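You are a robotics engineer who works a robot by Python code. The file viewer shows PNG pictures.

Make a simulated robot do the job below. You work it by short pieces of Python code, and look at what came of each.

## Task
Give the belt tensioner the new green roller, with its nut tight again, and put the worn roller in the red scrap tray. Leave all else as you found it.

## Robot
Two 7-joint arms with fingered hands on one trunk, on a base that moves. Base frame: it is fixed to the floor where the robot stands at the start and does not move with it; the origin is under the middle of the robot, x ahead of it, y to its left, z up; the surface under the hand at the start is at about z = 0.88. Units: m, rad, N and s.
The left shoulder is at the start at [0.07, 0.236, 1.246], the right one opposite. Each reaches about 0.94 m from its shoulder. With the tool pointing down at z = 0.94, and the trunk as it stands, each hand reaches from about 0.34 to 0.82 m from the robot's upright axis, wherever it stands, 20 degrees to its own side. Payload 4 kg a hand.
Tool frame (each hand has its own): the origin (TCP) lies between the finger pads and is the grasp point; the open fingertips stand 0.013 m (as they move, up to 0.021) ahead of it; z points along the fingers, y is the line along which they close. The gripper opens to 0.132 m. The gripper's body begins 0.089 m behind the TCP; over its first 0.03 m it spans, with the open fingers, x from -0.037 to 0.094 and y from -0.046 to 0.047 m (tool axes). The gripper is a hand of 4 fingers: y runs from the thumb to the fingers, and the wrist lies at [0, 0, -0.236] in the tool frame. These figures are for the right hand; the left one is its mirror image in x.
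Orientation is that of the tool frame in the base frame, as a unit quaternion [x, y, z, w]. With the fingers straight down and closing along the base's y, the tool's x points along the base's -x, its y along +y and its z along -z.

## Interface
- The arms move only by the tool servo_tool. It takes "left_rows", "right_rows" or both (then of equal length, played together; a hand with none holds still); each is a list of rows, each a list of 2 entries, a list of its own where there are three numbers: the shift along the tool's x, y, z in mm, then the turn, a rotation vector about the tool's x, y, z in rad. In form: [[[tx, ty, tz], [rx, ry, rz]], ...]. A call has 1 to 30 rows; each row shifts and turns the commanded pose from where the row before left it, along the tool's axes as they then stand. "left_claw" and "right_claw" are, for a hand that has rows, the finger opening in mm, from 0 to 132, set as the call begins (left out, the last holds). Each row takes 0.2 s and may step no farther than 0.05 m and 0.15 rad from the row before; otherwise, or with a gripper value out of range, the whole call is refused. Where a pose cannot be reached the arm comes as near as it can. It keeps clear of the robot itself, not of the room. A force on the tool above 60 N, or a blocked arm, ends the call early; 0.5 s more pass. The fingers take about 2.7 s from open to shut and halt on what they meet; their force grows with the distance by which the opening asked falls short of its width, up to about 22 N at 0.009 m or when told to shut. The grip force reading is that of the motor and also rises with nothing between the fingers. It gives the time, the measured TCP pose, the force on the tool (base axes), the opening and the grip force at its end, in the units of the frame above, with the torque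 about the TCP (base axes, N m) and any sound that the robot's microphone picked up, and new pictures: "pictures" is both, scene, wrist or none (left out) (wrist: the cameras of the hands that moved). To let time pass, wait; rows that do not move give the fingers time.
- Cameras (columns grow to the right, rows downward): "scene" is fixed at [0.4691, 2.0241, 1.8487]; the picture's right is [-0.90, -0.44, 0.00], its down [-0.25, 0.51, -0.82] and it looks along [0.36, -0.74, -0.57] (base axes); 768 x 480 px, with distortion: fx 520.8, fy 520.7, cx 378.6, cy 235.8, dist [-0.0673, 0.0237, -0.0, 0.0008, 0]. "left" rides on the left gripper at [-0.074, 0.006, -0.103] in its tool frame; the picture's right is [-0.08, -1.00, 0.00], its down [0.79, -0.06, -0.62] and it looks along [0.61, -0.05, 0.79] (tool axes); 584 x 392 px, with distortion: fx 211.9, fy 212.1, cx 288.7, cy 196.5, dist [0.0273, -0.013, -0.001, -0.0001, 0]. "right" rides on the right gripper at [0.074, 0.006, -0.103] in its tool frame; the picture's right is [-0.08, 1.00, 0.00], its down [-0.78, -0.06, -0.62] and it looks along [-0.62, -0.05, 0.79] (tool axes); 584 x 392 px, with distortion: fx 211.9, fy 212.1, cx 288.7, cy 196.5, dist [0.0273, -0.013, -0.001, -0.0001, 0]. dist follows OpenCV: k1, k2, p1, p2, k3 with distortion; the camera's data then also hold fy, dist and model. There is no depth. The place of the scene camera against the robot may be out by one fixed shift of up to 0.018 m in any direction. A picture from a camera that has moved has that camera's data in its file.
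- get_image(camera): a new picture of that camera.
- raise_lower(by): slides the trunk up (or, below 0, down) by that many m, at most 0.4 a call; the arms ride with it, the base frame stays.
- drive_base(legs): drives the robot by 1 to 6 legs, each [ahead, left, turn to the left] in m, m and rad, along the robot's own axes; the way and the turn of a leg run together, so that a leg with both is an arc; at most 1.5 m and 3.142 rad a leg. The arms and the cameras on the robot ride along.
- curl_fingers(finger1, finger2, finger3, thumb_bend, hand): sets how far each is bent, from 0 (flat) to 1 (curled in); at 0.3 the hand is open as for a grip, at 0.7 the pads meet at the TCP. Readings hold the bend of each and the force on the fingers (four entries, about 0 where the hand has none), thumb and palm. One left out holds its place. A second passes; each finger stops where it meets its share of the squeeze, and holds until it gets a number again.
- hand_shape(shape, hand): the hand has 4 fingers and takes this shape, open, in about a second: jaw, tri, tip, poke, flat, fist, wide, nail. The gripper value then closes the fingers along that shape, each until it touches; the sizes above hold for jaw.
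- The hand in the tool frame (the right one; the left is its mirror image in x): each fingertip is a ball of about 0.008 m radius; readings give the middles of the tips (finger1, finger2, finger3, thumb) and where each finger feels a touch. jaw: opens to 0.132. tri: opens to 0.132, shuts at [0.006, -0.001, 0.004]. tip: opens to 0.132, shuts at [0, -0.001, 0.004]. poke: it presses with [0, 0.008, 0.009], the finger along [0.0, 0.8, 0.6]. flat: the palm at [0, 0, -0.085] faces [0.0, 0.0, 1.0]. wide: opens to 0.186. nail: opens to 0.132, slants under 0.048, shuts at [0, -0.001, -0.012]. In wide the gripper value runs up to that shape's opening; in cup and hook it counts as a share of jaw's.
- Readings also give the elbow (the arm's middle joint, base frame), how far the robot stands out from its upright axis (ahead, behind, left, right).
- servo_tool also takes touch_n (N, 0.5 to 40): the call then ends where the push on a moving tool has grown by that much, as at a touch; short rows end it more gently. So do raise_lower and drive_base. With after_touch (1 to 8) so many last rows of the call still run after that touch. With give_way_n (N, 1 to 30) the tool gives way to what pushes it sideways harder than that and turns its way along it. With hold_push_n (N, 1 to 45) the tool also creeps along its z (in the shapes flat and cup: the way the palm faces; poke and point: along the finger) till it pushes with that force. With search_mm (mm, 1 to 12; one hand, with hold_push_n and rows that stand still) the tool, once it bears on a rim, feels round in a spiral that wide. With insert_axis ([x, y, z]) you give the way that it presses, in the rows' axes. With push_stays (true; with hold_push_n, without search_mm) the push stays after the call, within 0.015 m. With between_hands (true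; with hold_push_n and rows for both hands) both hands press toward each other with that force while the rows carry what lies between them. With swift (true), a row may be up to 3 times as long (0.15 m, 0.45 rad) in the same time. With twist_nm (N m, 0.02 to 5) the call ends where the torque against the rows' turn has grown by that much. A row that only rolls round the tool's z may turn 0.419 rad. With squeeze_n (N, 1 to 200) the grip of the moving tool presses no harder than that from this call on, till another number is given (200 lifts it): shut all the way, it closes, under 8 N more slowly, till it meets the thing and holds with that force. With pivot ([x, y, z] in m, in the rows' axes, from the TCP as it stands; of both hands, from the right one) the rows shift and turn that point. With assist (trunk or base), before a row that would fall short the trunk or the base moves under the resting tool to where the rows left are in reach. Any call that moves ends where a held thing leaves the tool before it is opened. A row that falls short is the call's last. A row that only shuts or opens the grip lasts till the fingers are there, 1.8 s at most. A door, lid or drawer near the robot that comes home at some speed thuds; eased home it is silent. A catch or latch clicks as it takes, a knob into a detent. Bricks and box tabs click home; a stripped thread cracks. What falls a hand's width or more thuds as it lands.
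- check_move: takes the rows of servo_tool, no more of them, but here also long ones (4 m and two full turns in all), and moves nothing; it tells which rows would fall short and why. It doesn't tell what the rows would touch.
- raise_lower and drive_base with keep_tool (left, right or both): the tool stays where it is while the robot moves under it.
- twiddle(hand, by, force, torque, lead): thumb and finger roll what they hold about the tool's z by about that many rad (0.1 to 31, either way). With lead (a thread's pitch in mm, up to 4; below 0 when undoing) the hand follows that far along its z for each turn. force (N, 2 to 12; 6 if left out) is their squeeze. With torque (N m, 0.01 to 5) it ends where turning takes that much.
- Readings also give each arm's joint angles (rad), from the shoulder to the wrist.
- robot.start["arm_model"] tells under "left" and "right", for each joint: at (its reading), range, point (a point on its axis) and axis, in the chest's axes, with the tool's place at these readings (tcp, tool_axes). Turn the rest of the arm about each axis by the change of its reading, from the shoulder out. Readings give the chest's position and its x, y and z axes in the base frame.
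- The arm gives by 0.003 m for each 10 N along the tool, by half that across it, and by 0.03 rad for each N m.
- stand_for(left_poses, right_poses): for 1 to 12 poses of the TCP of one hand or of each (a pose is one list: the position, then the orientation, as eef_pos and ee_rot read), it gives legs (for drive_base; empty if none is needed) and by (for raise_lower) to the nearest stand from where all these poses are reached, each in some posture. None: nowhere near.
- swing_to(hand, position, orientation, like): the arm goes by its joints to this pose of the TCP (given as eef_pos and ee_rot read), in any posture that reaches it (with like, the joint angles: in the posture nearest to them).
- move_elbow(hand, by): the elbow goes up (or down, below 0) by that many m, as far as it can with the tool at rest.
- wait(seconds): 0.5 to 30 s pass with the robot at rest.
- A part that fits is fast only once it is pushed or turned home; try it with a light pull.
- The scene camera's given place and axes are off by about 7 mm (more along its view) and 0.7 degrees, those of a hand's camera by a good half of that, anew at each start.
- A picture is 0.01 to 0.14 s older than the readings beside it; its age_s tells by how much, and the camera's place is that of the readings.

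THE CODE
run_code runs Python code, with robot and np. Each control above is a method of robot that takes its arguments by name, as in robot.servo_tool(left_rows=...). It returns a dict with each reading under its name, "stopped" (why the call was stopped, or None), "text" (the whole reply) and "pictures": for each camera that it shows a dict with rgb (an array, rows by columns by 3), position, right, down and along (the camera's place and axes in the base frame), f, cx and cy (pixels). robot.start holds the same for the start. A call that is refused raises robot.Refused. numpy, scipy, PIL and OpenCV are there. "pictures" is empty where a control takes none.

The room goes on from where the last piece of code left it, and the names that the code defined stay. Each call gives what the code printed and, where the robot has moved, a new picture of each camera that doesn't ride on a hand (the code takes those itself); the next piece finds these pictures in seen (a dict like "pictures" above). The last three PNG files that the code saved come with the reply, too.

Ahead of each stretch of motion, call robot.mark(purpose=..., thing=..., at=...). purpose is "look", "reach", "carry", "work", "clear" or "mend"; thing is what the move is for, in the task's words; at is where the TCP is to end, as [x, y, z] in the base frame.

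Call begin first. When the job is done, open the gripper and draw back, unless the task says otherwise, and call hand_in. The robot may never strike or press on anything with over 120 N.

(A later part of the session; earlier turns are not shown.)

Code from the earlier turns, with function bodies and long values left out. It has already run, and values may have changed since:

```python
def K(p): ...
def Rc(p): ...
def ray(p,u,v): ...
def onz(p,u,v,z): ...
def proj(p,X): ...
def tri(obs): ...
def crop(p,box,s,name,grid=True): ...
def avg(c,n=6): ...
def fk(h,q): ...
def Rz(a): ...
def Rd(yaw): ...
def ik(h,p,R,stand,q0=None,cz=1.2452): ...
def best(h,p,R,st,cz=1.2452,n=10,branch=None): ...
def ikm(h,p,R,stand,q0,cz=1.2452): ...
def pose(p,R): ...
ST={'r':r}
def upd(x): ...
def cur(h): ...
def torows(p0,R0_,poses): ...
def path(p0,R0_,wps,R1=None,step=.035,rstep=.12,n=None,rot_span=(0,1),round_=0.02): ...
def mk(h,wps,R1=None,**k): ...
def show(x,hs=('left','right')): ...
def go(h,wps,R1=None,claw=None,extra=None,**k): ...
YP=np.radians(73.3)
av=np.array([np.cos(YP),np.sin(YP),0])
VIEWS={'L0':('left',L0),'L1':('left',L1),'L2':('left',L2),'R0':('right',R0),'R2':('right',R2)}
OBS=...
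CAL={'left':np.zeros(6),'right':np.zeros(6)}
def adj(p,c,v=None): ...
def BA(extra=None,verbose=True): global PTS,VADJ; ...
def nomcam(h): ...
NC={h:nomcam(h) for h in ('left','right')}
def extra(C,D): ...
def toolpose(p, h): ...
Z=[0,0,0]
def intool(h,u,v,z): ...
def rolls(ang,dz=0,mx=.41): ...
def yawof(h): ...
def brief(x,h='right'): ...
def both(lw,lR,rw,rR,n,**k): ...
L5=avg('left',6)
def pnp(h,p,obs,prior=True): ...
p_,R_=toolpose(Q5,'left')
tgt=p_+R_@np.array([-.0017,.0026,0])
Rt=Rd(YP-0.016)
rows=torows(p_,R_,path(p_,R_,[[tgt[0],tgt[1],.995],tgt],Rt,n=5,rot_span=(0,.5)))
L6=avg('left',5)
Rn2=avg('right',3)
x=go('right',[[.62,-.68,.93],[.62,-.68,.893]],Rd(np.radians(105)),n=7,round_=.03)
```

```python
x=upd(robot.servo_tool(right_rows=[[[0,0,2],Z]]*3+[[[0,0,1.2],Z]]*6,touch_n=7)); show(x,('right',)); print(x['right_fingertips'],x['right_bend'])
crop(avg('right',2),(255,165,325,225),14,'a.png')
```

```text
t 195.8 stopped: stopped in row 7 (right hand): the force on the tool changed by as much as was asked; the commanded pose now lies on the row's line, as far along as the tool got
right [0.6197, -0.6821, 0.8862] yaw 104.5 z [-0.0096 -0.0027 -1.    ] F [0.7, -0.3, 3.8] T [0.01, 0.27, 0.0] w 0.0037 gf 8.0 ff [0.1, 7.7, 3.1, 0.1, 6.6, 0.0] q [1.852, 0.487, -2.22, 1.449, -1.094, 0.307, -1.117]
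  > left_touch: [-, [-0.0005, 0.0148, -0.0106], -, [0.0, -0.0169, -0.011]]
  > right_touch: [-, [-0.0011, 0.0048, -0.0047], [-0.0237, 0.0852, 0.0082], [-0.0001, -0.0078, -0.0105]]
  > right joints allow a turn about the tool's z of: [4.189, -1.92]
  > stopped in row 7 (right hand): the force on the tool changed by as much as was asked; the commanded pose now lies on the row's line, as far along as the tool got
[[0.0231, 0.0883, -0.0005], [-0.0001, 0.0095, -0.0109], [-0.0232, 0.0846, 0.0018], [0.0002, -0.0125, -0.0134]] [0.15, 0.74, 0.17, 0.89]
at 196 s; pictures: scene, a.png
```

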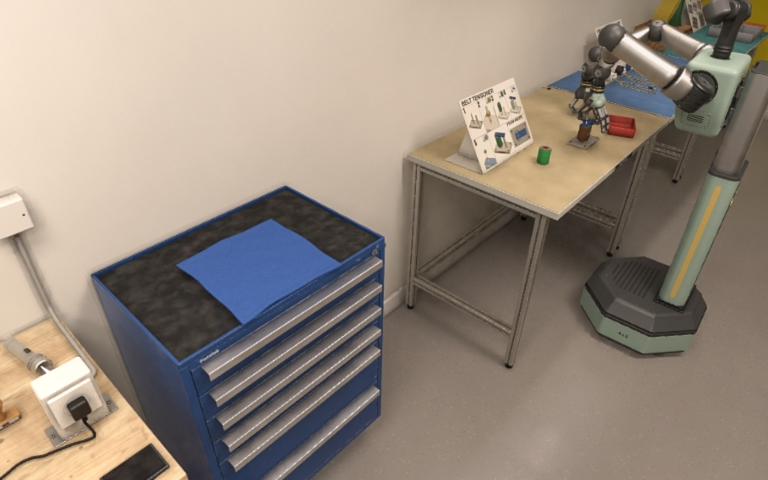

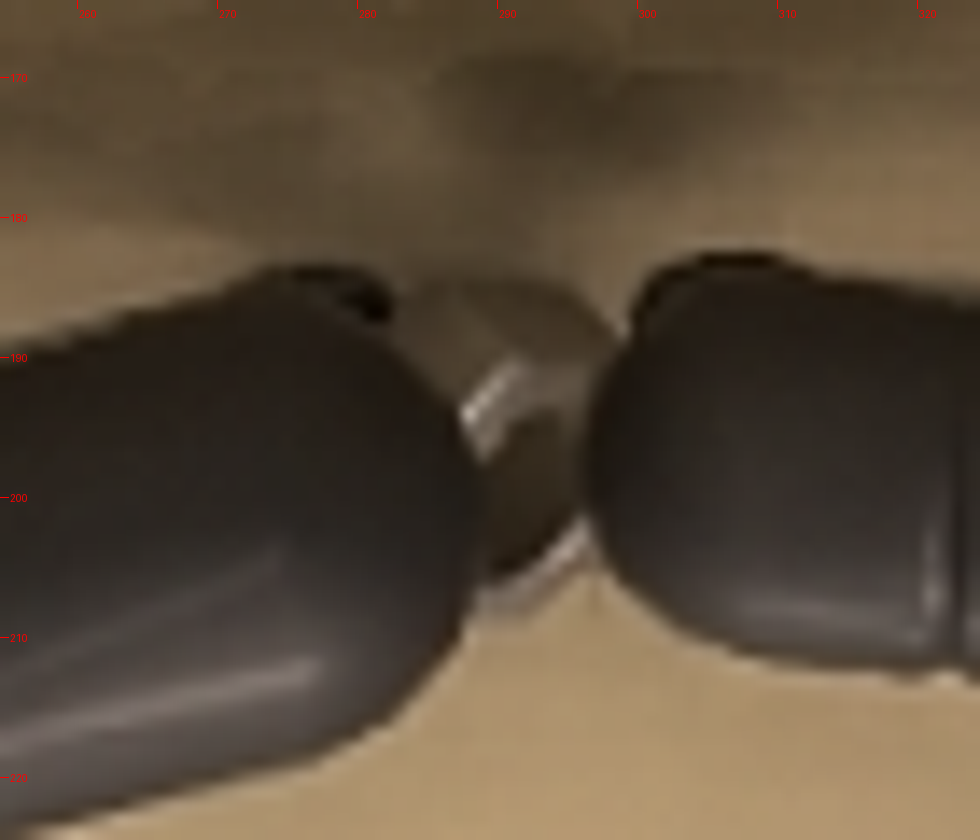

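```python
x=upd(robot.servo_tool(right_rows=[[Z,[-.06,0,0]],[[0,0,1],[-.06,0,0]]])); show(x,('right',))
x=upd(robot.servo_tool(right_rows=[[[0,0,1],Z]]*8,touch_n=1.5)); show(x,('right',))
crop(avg('right',2),(255,165,325,225),14,'a.png')
```

```text
t 196.6 stopped: None
right [0.6194, -0.6807, 0.8843] yaw 104.8 z [-0.115  -0.0349 -0.9927] F [0.5, 0.1, -0.8] T [0.0, 0.03, -0.05] w 0.0037 gf 8.1 ff [0.0, 7.6, 0.1, 0.0, 6.6, 0.0] q [1.831, 0.379, -2.257, 1.311, -1.173, 0.419, -1.173]
  > left_touch: [-, [-0.0002, 0.0153, -0.0109], -, [0.0003, -0.017, -0.0098]]
  > right_touch: [-, [0.0005, 0.0032, -0.0036], -, [0.0, -0.0075, -0.0099]]
  > right joints allow a turn about the tool's z of: [4.363, -1.92]
t 198.2 stopped: stopped in row 6 (right hand): the force on the tool changed by as much as was asked; the commanded pose now lies on the row's line, as far along as the tool got
right [0.6199, -0.6805, 0.8807] yaw 104.8 z [-0.1107 -0.0357 -0.9932] F [-1.1, 0.4, 0.0] T [-0.01, -0.01, 0.0] w 0.0039 gf 7.4 ff [0.1, 8.0, 0.0, 0.1, 7.2, 0.0] q [1.824, 0.379, -2.257, 1.307, -1.168, 0.414, -1.173]
  > left_touch: [-, [0.0005, 0.0155, -0.0112], -, [-0.0006, -0.0172, -0.0102]]
  > right_touch: [-, [0.0003, 0.004, -0.0036], -, [0.0003, -0.0081, -0.0094]]
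  > right joints allow a turn about the tool's z of: [4.363, -1.92]
  > stopped in row 6 (right hand): the force on the tool changed by as much as was asked; the commanded pose now lies on the row's line, as far along as the tool got
at 198 s; pictures: scene, a.png
```

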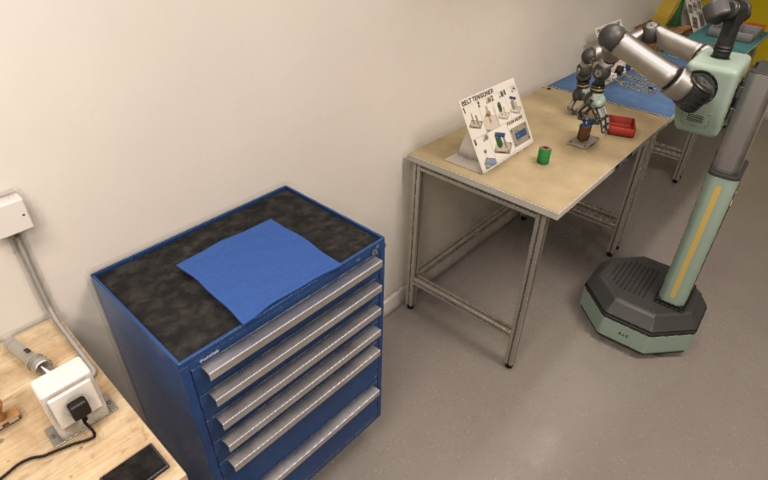

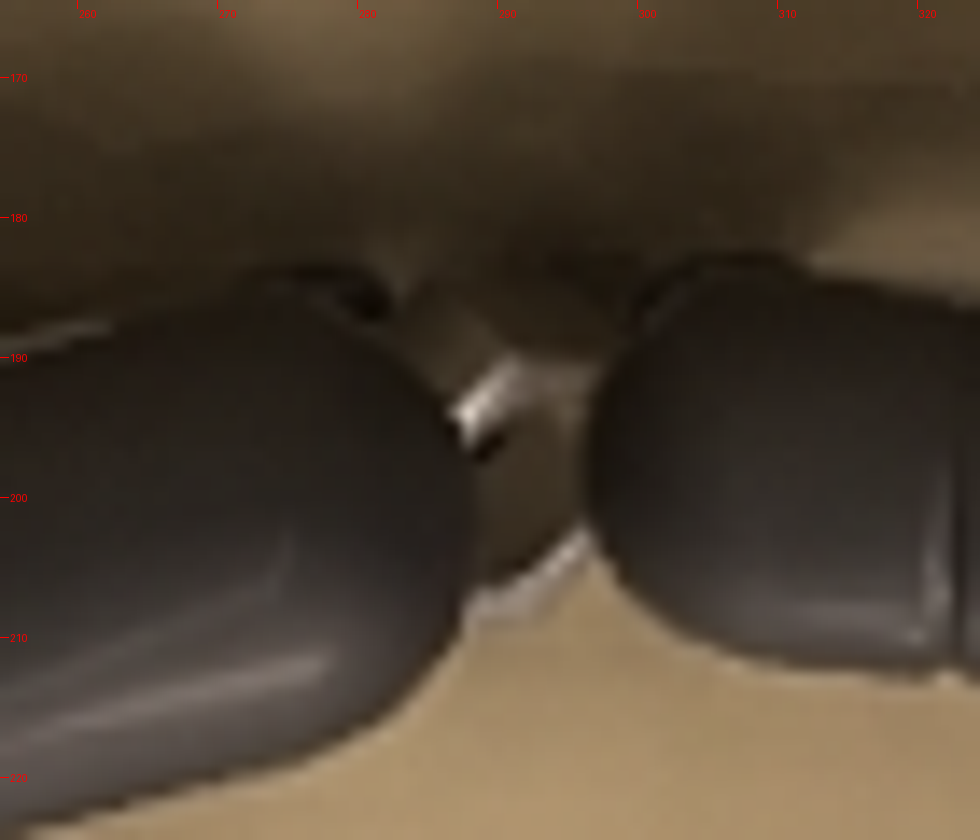

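```python
x=upd(robot.servo_tool(right_rows=[[Z,Z],[Z,Z]],right_claw=24)); show(x,('right',))
Rt1=avg('right',4); crop(Rt1,(245,155,345,235),10,'a.png')
```

```text
t 200.7 stopped: None
right [0.6196, -0.6807, 0.8807] yaw 104.8 z [-0.1107 -0.0357 -0.9932] F [0.1, 0.4, -0.6] T [-0.04, 0.01, 0.04] w 0.0237 gf 0.0 ff [0.1, 0.0, 0.0, 0.0, 0.0, 0.0] q [1.824, 0.38, -2.257, 1.309, -1.168, 0.414, -1.173]
  > left_mean force: [-1.53, -0.32, 1.07]
  > left_touch: [-, [0.0001, 0.0152, -0.01], -, [0.0001, -0.0172, -0.0099]]
  > right_mean force: [0.0, 0.04, 0.1]
  > right joints allow a turn about the tool's z of: [4.363, -1.92]
at 201 s; pictures: scene, a.png
```

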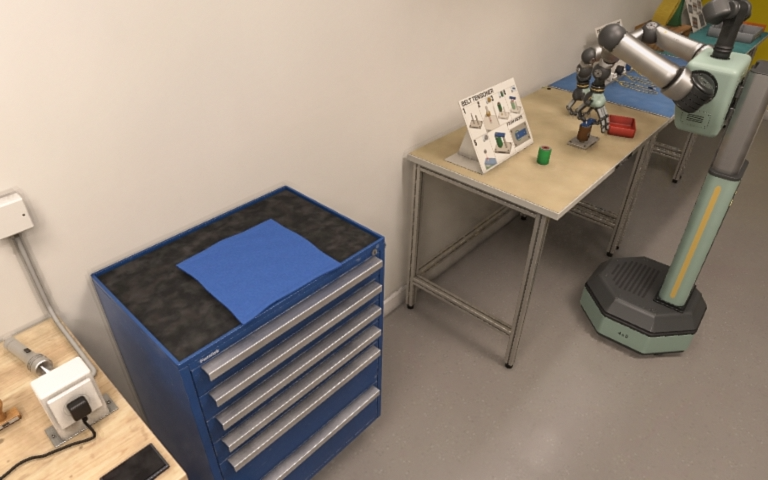

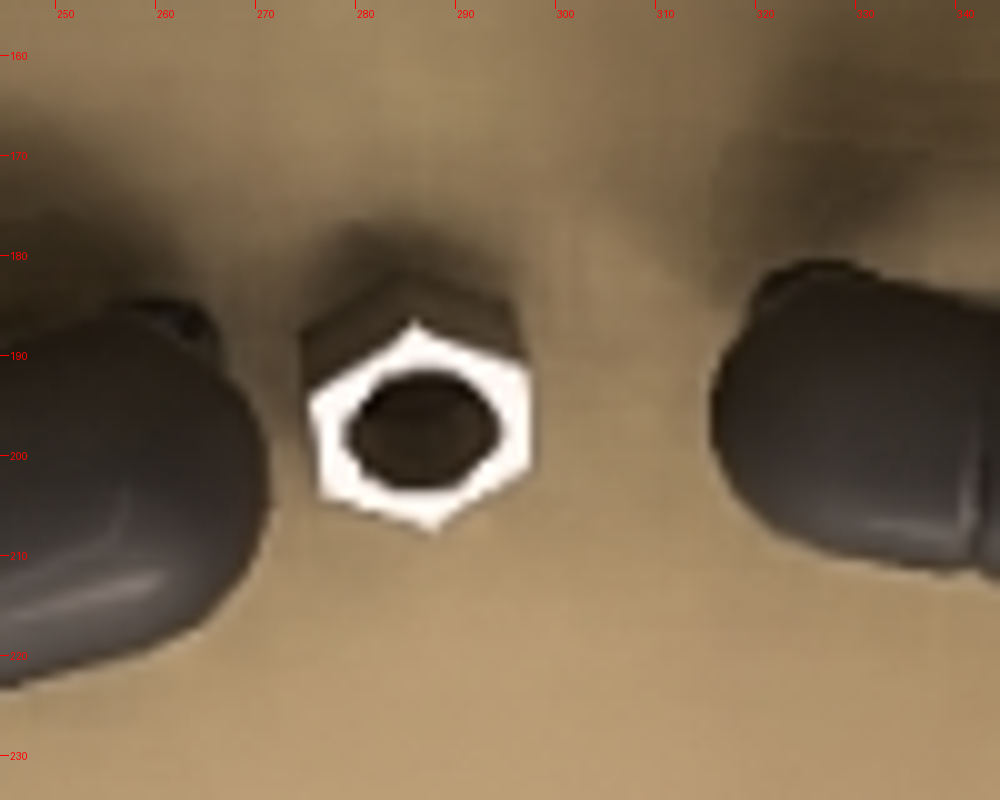

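```python
pr,Rr=cur('right'); Qn=adj(Rt1,CAL['right'])
NUT2=onz(Qn,286.7,197.2,.8865); print('nut on table',NUT2, pr+Rr@intool('right',286.7,197.2,-.0055))
robot.mark(purpose="carry",thing="blue plate of the belt tensioner",at=[.555,-.362,.992])
lr=[[[0,1.2,-.5],Z],[[0,.3,-2],Z],[[0,0,-3],Z],[[0,0,-4],Z],[[0,0,-5],Z],[[0,0,-6],Z],[[0,0,-7],Z]]
rr=torows(pr,Rr,path(pr,Rr,[pr+[0,0,.03],[.605,-.64,1.0]],Rd(np.radians(95)),n=7,rot_span=(.2,1)))
x=upd(robot.servo_tool(left_rows=lr,right_rows=rr)); show(x)
L7=avg('left',5); l7=ST['r']; crop(L7,(210,80,370,260),6,'a.png')
R11=avg('right',4); crop(R11,(0,0,584,392),2.5,'r.png')
```

```text
nut on table [ 0.6239 -0.68    0.8865] [ 0.6229 -0.6774  0.8857]
t 202.8 stopped: stopped in row 7 (left hand): the held thing left the tool; the commanded pose is now the measured one
left [0.5533, -0.3604, 0.9933] yaw 72.3 z [ 0.0056 -0.0009 -1.    ] F [-1.1, -0.2, 0.1] T [0.03, 0.04, 0.0] w 0.0247 gf 0.1 ff [0.0, 0.0, 0.0, 0.0, 0.0, 0.0] q [2.136, 0.321, -2.056, 1.991, -1.091, 0.365, -0.003]
right [0.6054, -0.6417, 0.9989] yaw 94.6 z [-0.0044  0.0041 -1.    ] F [-0.2, 0.1, 0.3] T [0.06, -0.03, -0.01] w 0.0237 gf 0.1 ff [0.1, 0.0, 0.0, 0.0, 0.0, 0.1] q [2.025, 0.51, -2.075, 1.585, -1.292, 0.394, -0.871]
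  > left joints allow a turn about the tool's z of: [3.142, -2.967]
  > right joints allow a turn about the tool's z of: [3.84, -2.269]
  > stopped in row 7 (left hand): the held thing left the tool; the commanded pose is now the measured one
at 203 s; pictures: scene, a.png, r.png
```

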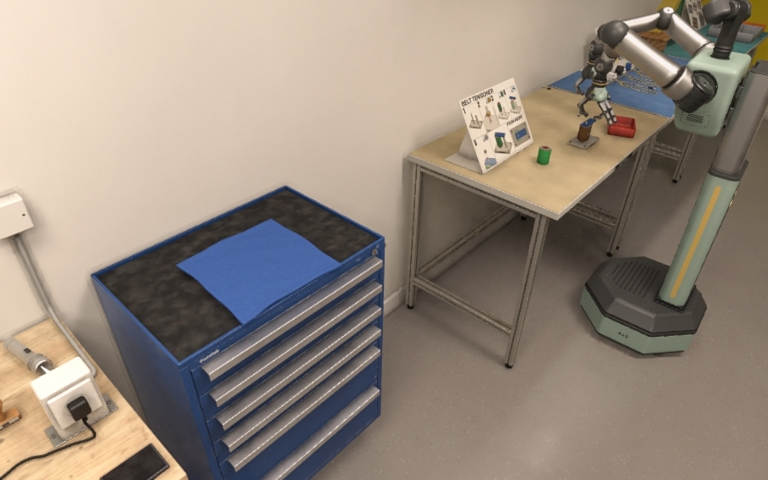

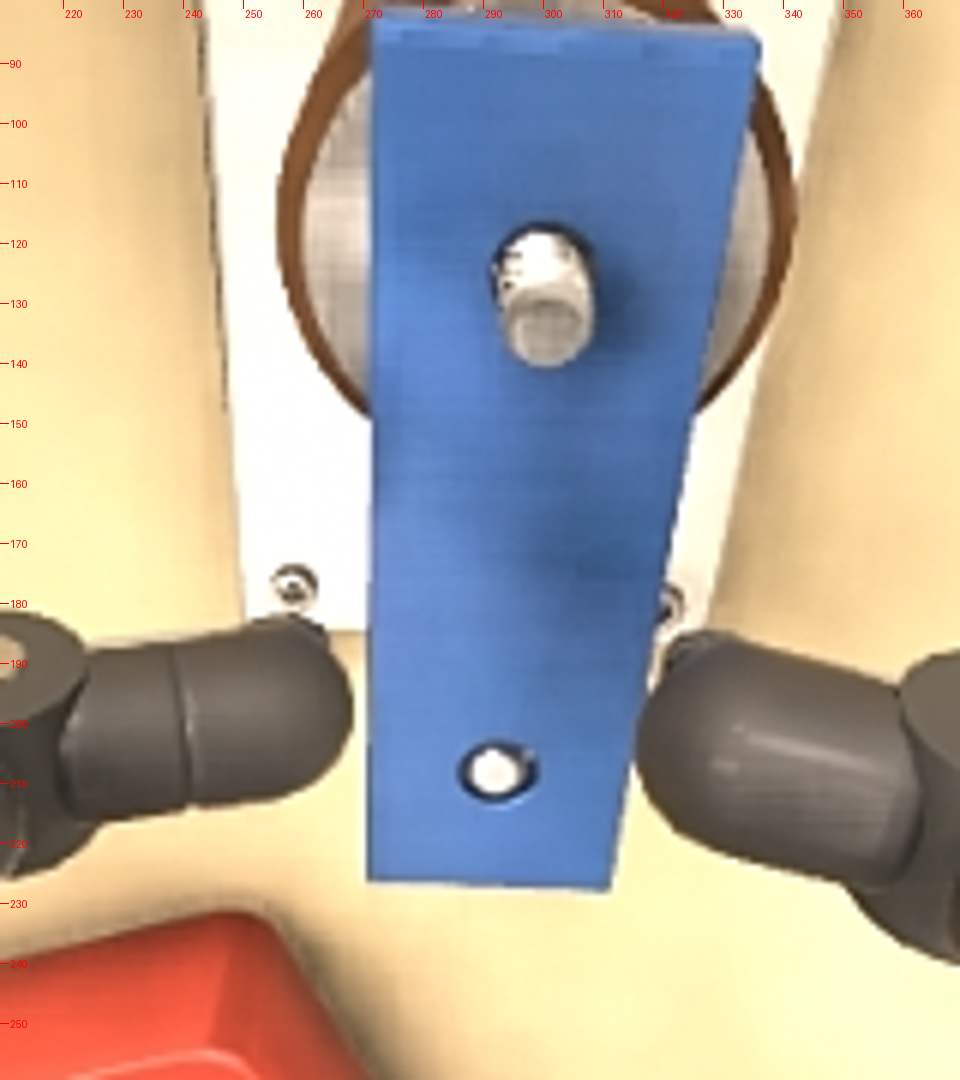

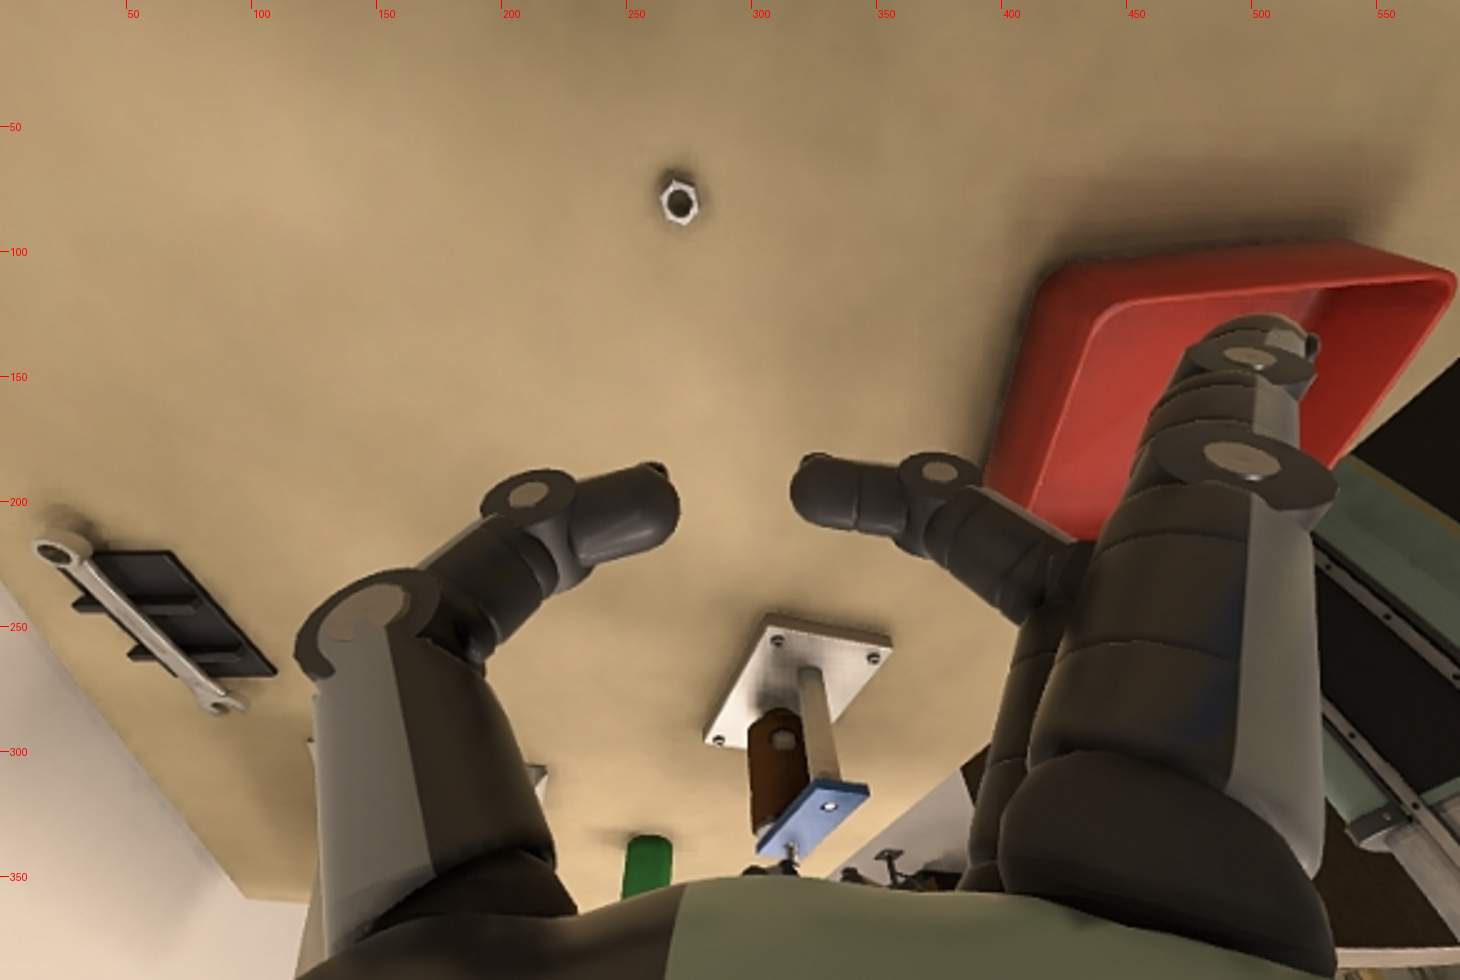

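```python
SX=np.array([.5645,-.3332,0])
PG=SX-av*.049
robot.mark(purpose="mend",thing="blue plate of the belt tensioner",at=[float(PG[0]),float(PG[1]),1.02])
x=upd(robot.hand_shape(shape='jaw',hand='right'))
WL=SX+av*.19; WL[2]=1.06
lr,rr=both([[.556,-.355,1.03],WL],Rd(YP),[[.585,-.56,1.05],[PG[0],PG[1],1.05],[PG[0],PG[1],1.018]],Rd(YP),12)
print(robot.check_move(left_rows=lr,right_rows=rr)['text'])
x=upd(robot.servo_tool(left_rows=lr,right_rows=rr,right_claw=52)); show(x); print(x['right_fingertips'])
R12=avg('right',6); crop(R12,(0,0,584,392),2.5,'r.png'); crop(R12,(215,40,375,240),5,'a.png')
```

```text
every row is in reach
left fingertips at the last pose, as now bent (base frame): [[0.527, -0.1, 1.072], [0.6, -0.146, 1.071], [0.514, -0.144, 1.072], [0.64, -0.158, 1.072]]
right fingertips at the last pose, as now bent (base frame): [[0.471, -0.38, 1.015], [0.483, -0.36, 1.013], [0.485, -0.336, 1.014], [0.619, -0.401, 1.014]]
t 207.3 stopped: None
left [0.619, -0.1518, 1.0596] yaw 73.3 z [-0.0028  0.0004 -1.    ] F [-0.2, 0.0, -0.1] T [0.01, 0.03, -0.02] w 0.0249 gf 0.0 ff [0.1, 0.0, 0.0, 0.0, 0.0, 0.0] q [2.424, 0.817, -2.286, 2.032, -1.293, 0.468, -0.543]
right [0.5502, -0.3813, 1.0197] yaw 73.0 z [ 0.004 -0.002 -1.   ] F [0.2, -0.7, 0.4] T [0.0, 0.01, 0.01] w 0.0521 gf 0.0 ff [0.0, 0.0, 0.1, 0.0, 0.1, 0.0] q [2.084, 0.065, -1.895, 1.747, -1.196, 0.449, 0.162]
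  > left joints allow a turn about the tool's z of: [2.443, -3.491]
  > right joints allow a turn about the tool's z of: [2.793, -3.491]
[[0.0223, 0.0338, 0.0059], [-0.0001, 0.0344, 0.0059], [-0.0234, 0.0338, 0.0052], [0.0, -0.0362, 0.0034]]
at 207 s; pictures: scene, r.png, a.png
```

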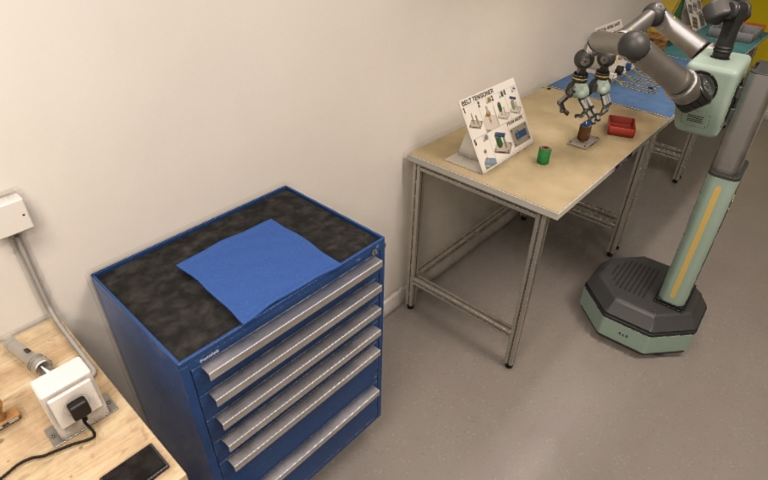

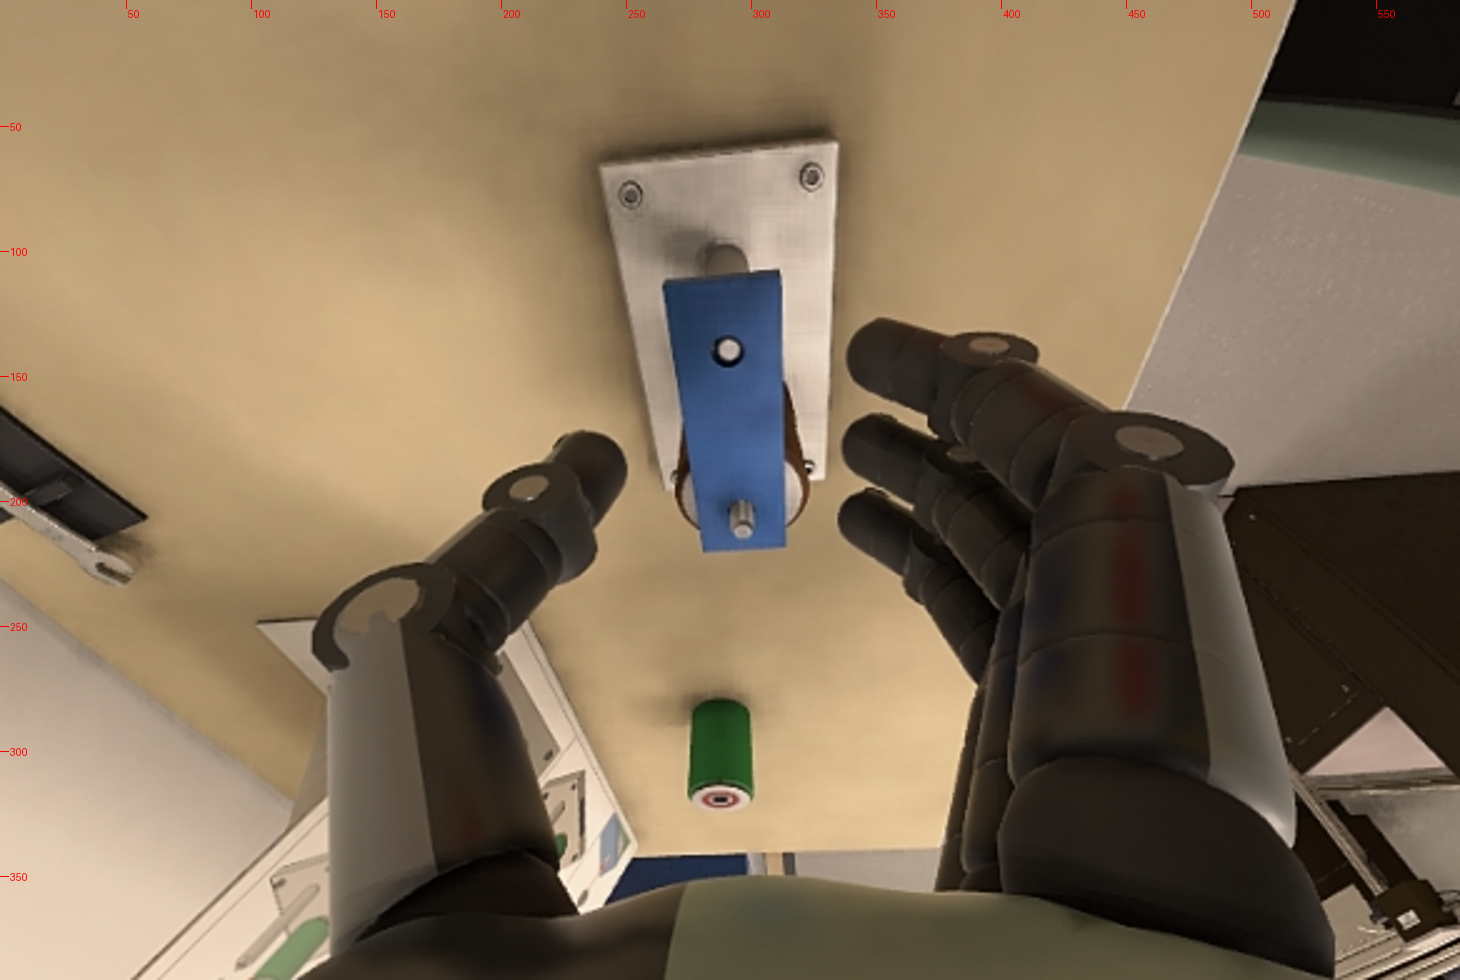

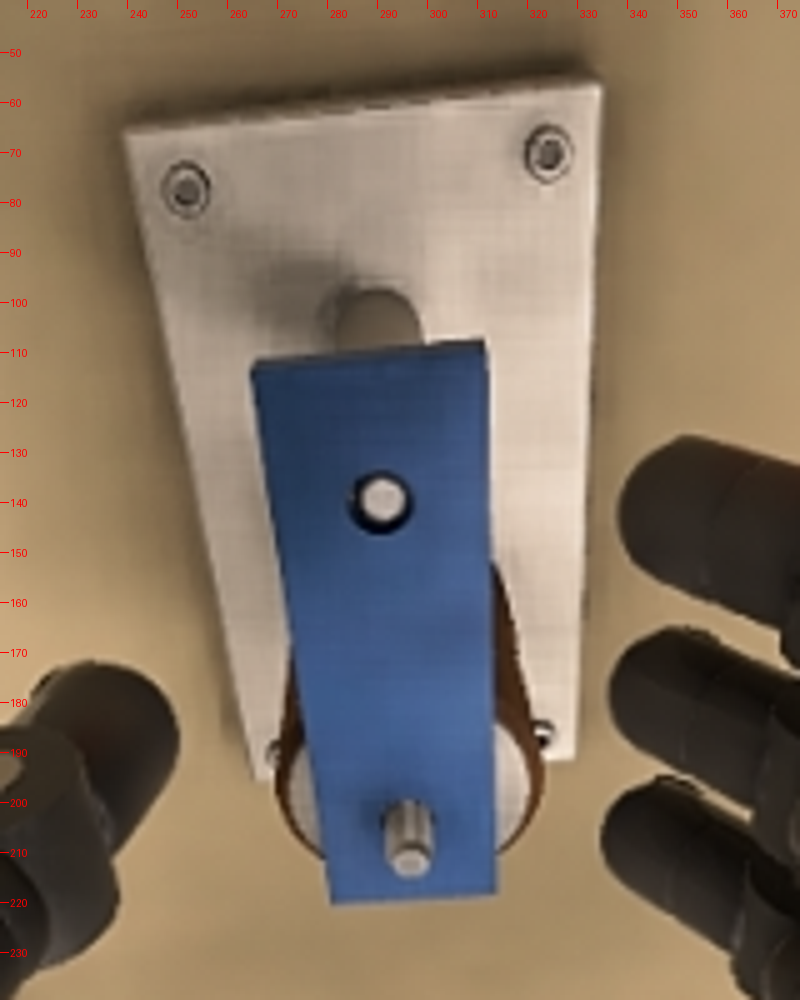

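```python
o12={'sNR':(324.2,70.2),'sFR':(251.8,77.2),'cNR':(334.9,56.2),'cFR':(239.3,66),'cNL':(329.3,191.3),'cFL':(265.6,195.5),'stud':(296.5,211.8),'pin':(291,139.2),'green':(287.7,319.3)}
VIEWS['R12']=('right',R12);OBS['R12']=o12
VIEWS['L5']=('left',L5);OBS['L5']={'sNR':(257.6,165.9),'sFR':(315.2,170),'cNR':(249.4,172.3),'cFR':(322.2,176.7),'sNL':(254.6,16.3),'sFL':(341.5,24.7),'cFL':(356.5,8.2),'stud':(294.9,117.8),'pin':(287.2,189.7)}
BA(extra); CC={h:adj(NC[h],CAL[h]) for h in NC}
Q=VADJ['R12']; p_,R_=toolpose(Q,'right'); print(p_,R_[:,2])
for nm,uv in dict(pFR=(264.7,114.3),pNR=(312,110),pFL=(280.8,220.3),pNL=(314,218.2),hole2=(290.7,140)).items():
    X=onz(Q,*uv,.9752); print(nm,X,R_.T@(X-p_))
print('stud',R_.T@(PTS['stud']-p_),'pin',R_.T@(PTS['pin']-p_))
```

```text
cost 42.4654976155679 264
{'left': array([-0.0015, -0.0012,  0.0059, -0.0005, -0.0015, -0.0042]), 'right': array([-0.0021, -0.0004,  0.0015,  0.0035, -0.0006,  0.0051])} [0.0004 0.0004 0.0006 0.0022 0.0022 0.0021 0.0004 0.0005 0.0006 0.0027
 0.0022 0.0022]
cFL [ 0.6224 -0.2939  0.8894] [0.0006 0.0006 0.0009]
cFR [ 0.5789 -0.4418  0.8895] [0.0006 0.0007 0.001 ]
cNL [ 0.5373 -0.2691  0.8894] [0.0005 0.0006 0.0009]
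cNR [ 0.4938 -0.4165  0.8895] [0.0006 0.0007 0.0009]
green [ 0.6851 -0.0516  0.9478] [0.0009 0.0008 0.0013]
hFL [ 0.9204 -0.3823  0.8788] [0.0047 0.0013 0.0034]
hFR [ 0.9229 -0.5023  0.8775] [0.0048 0.0015 0.0034]
nut [ 0.5646 -0.3337  0.9811] [0.0005 0.0005 0.0009]
pFL [ 0.5853 -0.3193  0.9747] [0.0005 0.0005 0.0007]
pFR [ 0.5573 -0.4153  0.9747] [0.0005 0.0006 0.0007]
pNL [ 0.5548 -0.3098  0.9744] [0.0005 0.0005 0.0007]
pNR [ 0.5265 -0.4063  0.9747] [0.0005 0.0006 0.0007]
pin [ 0.5473 -0.3915  0.9752] [0.0005 0.0006 0.0007]
ring [ 0.9558 -0.5193  0.8974] [0.0051 0.0016 0.0033]
sFL [ 0.6097 -0.3012  0.8923] [0.0006 0.0006 0.0009]
sFR [ 0.5719 -0.4294  0.8923] [0.0006 0.0007 0.0009]
sNL [ 0.5443 -0.282   0.8924] [0.0005 0.0006 0.0009]
sNR [ 0.5062 -0.4099  0.8923] [0.0006 0.0006 0.0009]
stud [ 0.5646 -0.3338  0.9877] [0.0005 0.0005 0.0007]
L0 [-0.0001 -0.0002  0.0003  0.0003 -0.0003 -0.0008]
L1 [-0.0006 -0.0001  0.0002  0.0007  0.0012 -0.    ]
L2 [ 0.0002 -0.0002 -0.0002  0.0002 -0.0011  0.0008]
R0 [-0.0002 -0.001   0.0002 -0.0002 -0.0004 -0.0013]
R2 [ 0.0008 -0.0002  0.0001  0.0001 -0.0003  0.0006]
R3 [-0.0004 -0.0001 -0.0003 -0.0001  0.0009 -0.001 ]
R12 [ 0.      0.002   0.0003  0.0004 -0.0001  0.0011]
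L5 [ 0.0004  0.0015 -0.0005  0.0003 -0.0006  0.0006]
[ 0.5509 -0.3809  1.0203] [ 0.0022 -0.0001 -0.9999]
pFR [ 0.5575 -0.4143  0.9752] [ 0.0301 -0.016   0.0451]
pNR [ 0.5269 -0.4053  0.9752] [0.0303 0.0159 0.045 ]
pFL [ 0.586  -0.3186  0.9752] [-0.0698 -0.0155  0.0451]
pNL [ 0.5553 -0.3095  0.9752] [-0.0696  0.0165  0.045 ]
hole2 [ 0.5477 -0.391   0.9752] [0.0106 0.0002 0.045 ]
stud [-0.0491  0.0006  0.0326] pin [0.0112 0.0005 0.045 ]
at 207 s; pictures: none, as the robot has not moved
```

```python
robot.mark(purpose="reach",thing="blue plate of the belt tensioner",at=[.5507,-.3808,.976])
x=upd(robot.servo_tool(right_rows=[[[0,.3,7],Z],[[0,.4,13],Z],[[0,.3,13],Z],[[0,0,8],Z],[[0,0,3.2],Z]],right_claw=44))
x=upd(robot.servo_tool(right_rows=[[Z,Z]]*3,right_claw=0,squeeze_n=13)); show(x,('right',)); print(x['right_fingertips'])
R13=avg('right',5); r13=ST['r']; crop(R13,(215,90,375,270),6,'a.png')
L8=avg('left',4); crop(L8,(220,200,340,320),8,'b.png')
```

```text
t 210.8 stopped: None
right [0.5524, -0.3816, 0.974] yaw 73.0 z [ 0.0084 -0.0013 -1.    ] F [4.4, -2.3, 0.3] T [0.02, -0.04, 0.08] w 0.0228 gf 13.0 ff [1.4, 1.3, 4.2, 0.0, 10.6, 0.0] q [2.004, 0.049, -1.937, 1.749, -1.157, 0.354, 0.175]
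  > left_mean force: [0.01, -0.08, -0.07]
  > right_mean force: [0.91, -0.47, 0.06]
  > right_touch: [[0.0232, 0.0168, -0.005], [0.0002, 0.0166, -0.0052], [-0.0265, 0.0143, 0.0036], [0.0002, -0.0139, 0.0012]]
  > right joints allow a turn about the tool's z of: [2.793, -3.491]
[[0.0228, 0.016, 0.0039], [-0.0007, 0.0162, 0.0044], [-0.023, 0.0163, 0.0049], [0.0002, -0.022, 0.003]]
at 211 s; pictures: scene, a.png, b.png
```

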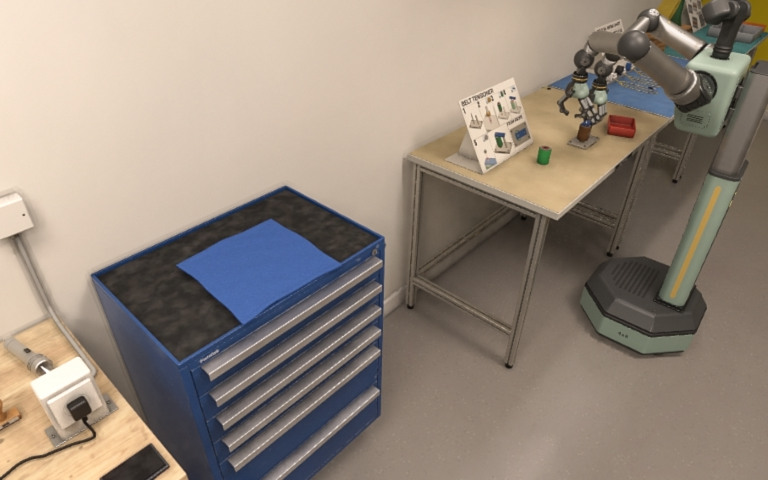

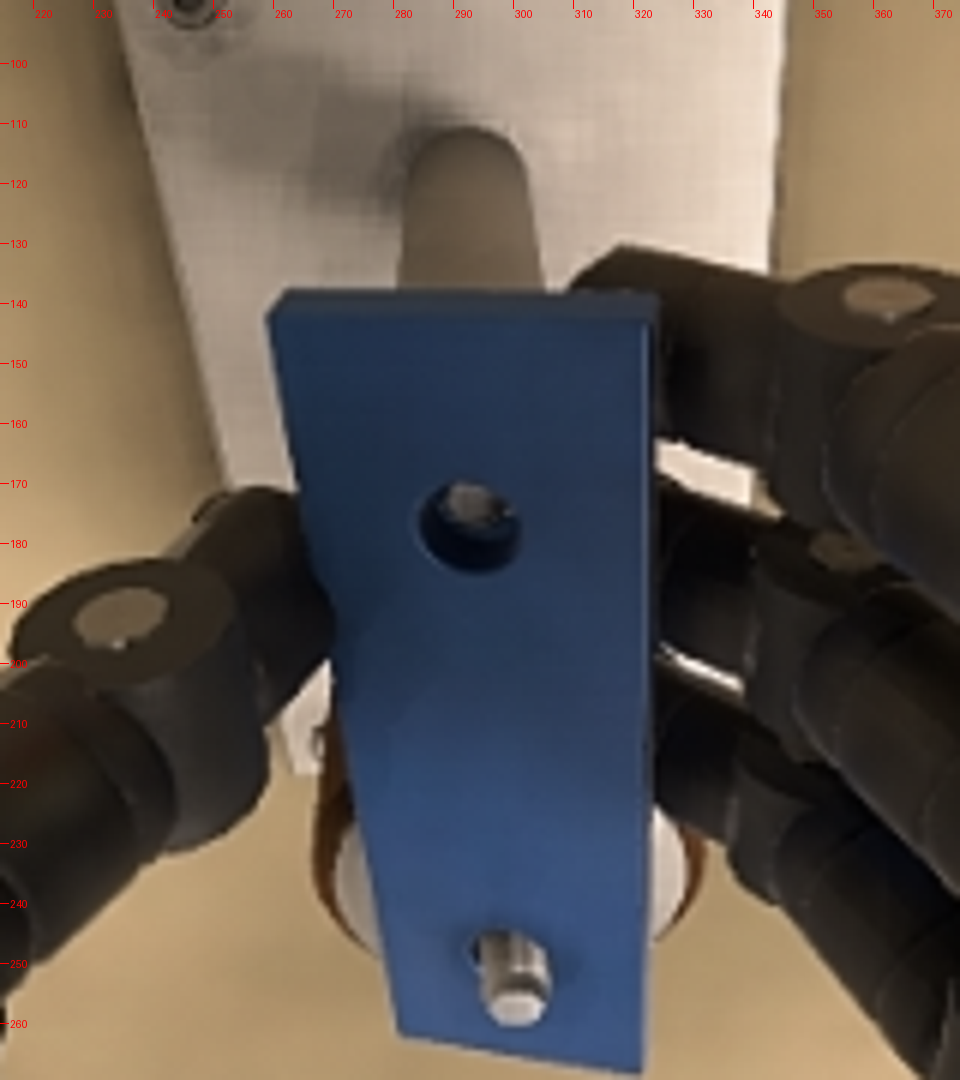

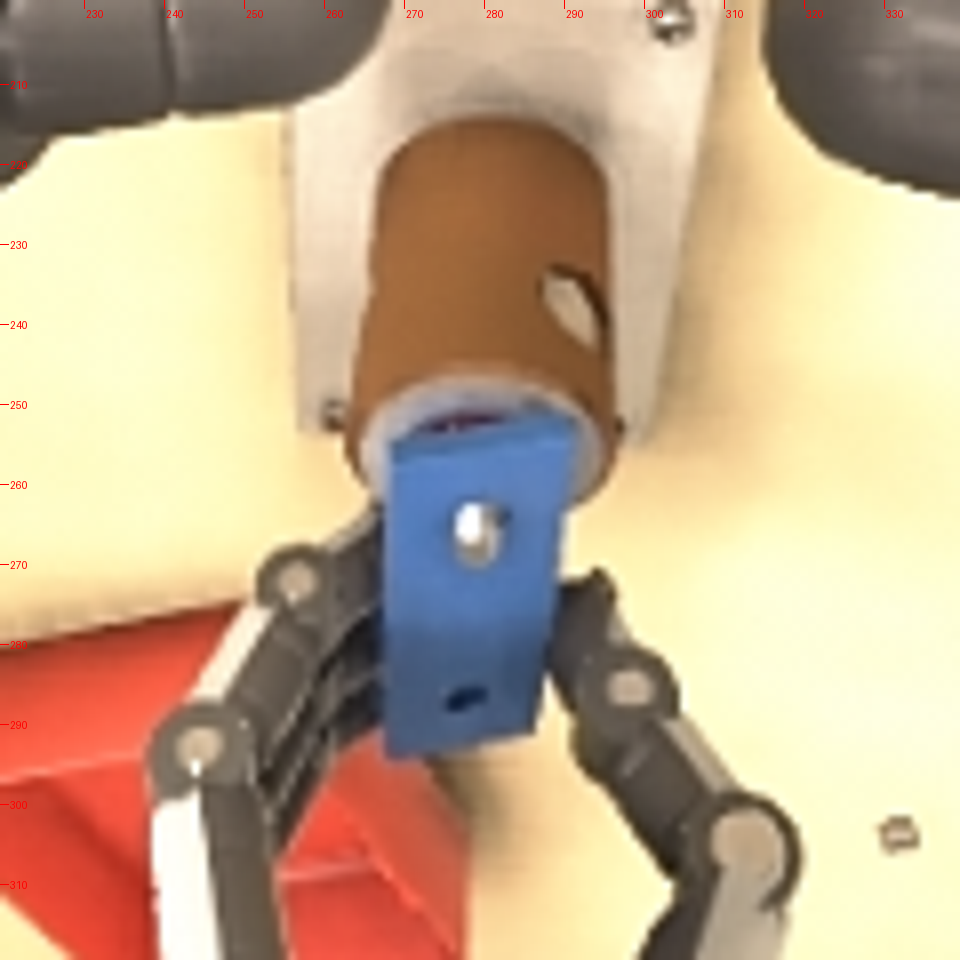

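```python
crop(R13,(215,55,375,125),8,'a.png')
print(toolpose(adj(R13,CAL['right']),'right')[0])
Qa=adj(R13,CAL['right']); print({k:proj(Qa,PTS[k])[0] for k in ['sNR','sFR','cNR','cFR','cFL','stud']})
```

```text
[ 0.5525 -0.3809  0.9749]
{'sNR': array([334.0453,  78.1677]), 'sFR': array([246.0518,  86.8476]), 'cNR': array([347.6211,  60.9908]), 'cFR': array([230.7473,  72.981 ]), 'cFL': array([263.5741, 217.9678]), 'stud': array([300.7529, 255.9017])}
at 211 s; pictures: a.png
```

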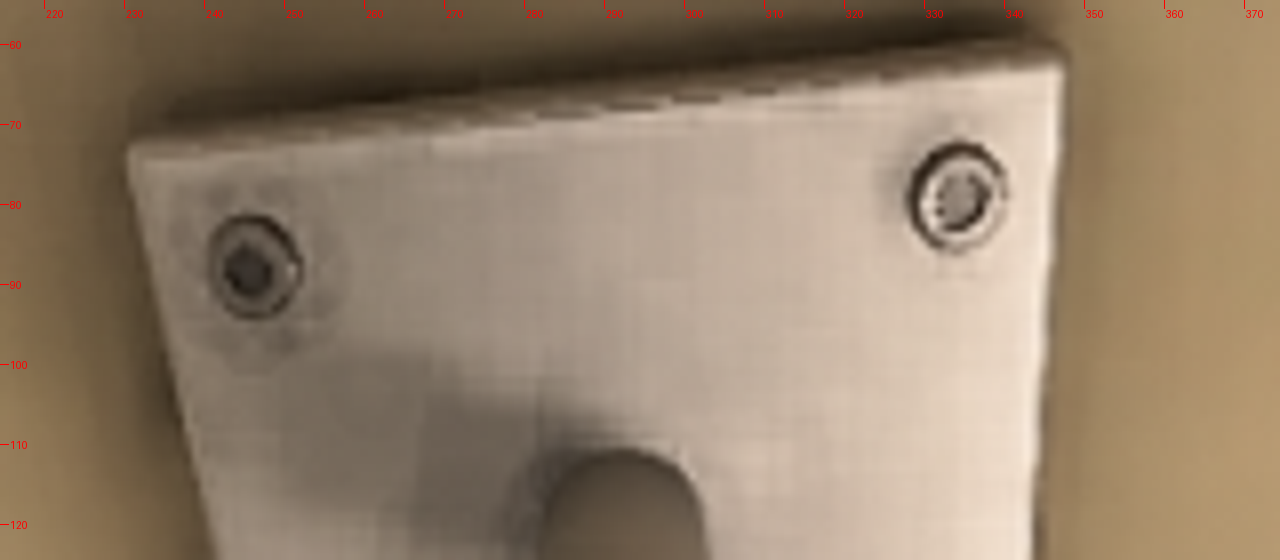

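```python
robot.mark(purpose="mend",thing="blue plate of the belt tensioner",at=[.551,-.381,.9785])
x=upd(robot.servo_tool(right_rows=[[Z,Z],[[0,0,-3.8],[-.022,0,0]]],right_claw=42)); show(x,('right',)); print(x['right_fingertips'])
R14=avg('right',5); r14=ST['r']; crop(R14,(215,55,375,270),5,'a.png')
L8=avg('left',4); crop(L8,(235,235,325,315),11,'b.png')
```

```text
t 213.2 stopped: None
right [0.5505, -0.3794, 0.9789] yaw 72.9 z [-0.0231  0.0078 -0.9997] F [0.5, -0.2, 0.9] T [0.0, 0.05, 0.0] w 0.0419 gf 0.2 ff [0.0, 0.0, 0.0, 0.0, 0.0, 0.1] q [2.004, 0.051, -1.932, 1.73, -1.164, 0.393, 0.157]
  > right joints allow a turn about the tool's z of: [2.967, -3.491]
[[0.0224, 0.0293, 0.0057], [-0.0011, 0.0279, 0.005], [-0.0236, 0.0281, 0.0054], [-0.0005, -0.0302, 0.0025]]
at 213 s; pictures: scene, a.png, b.png
```

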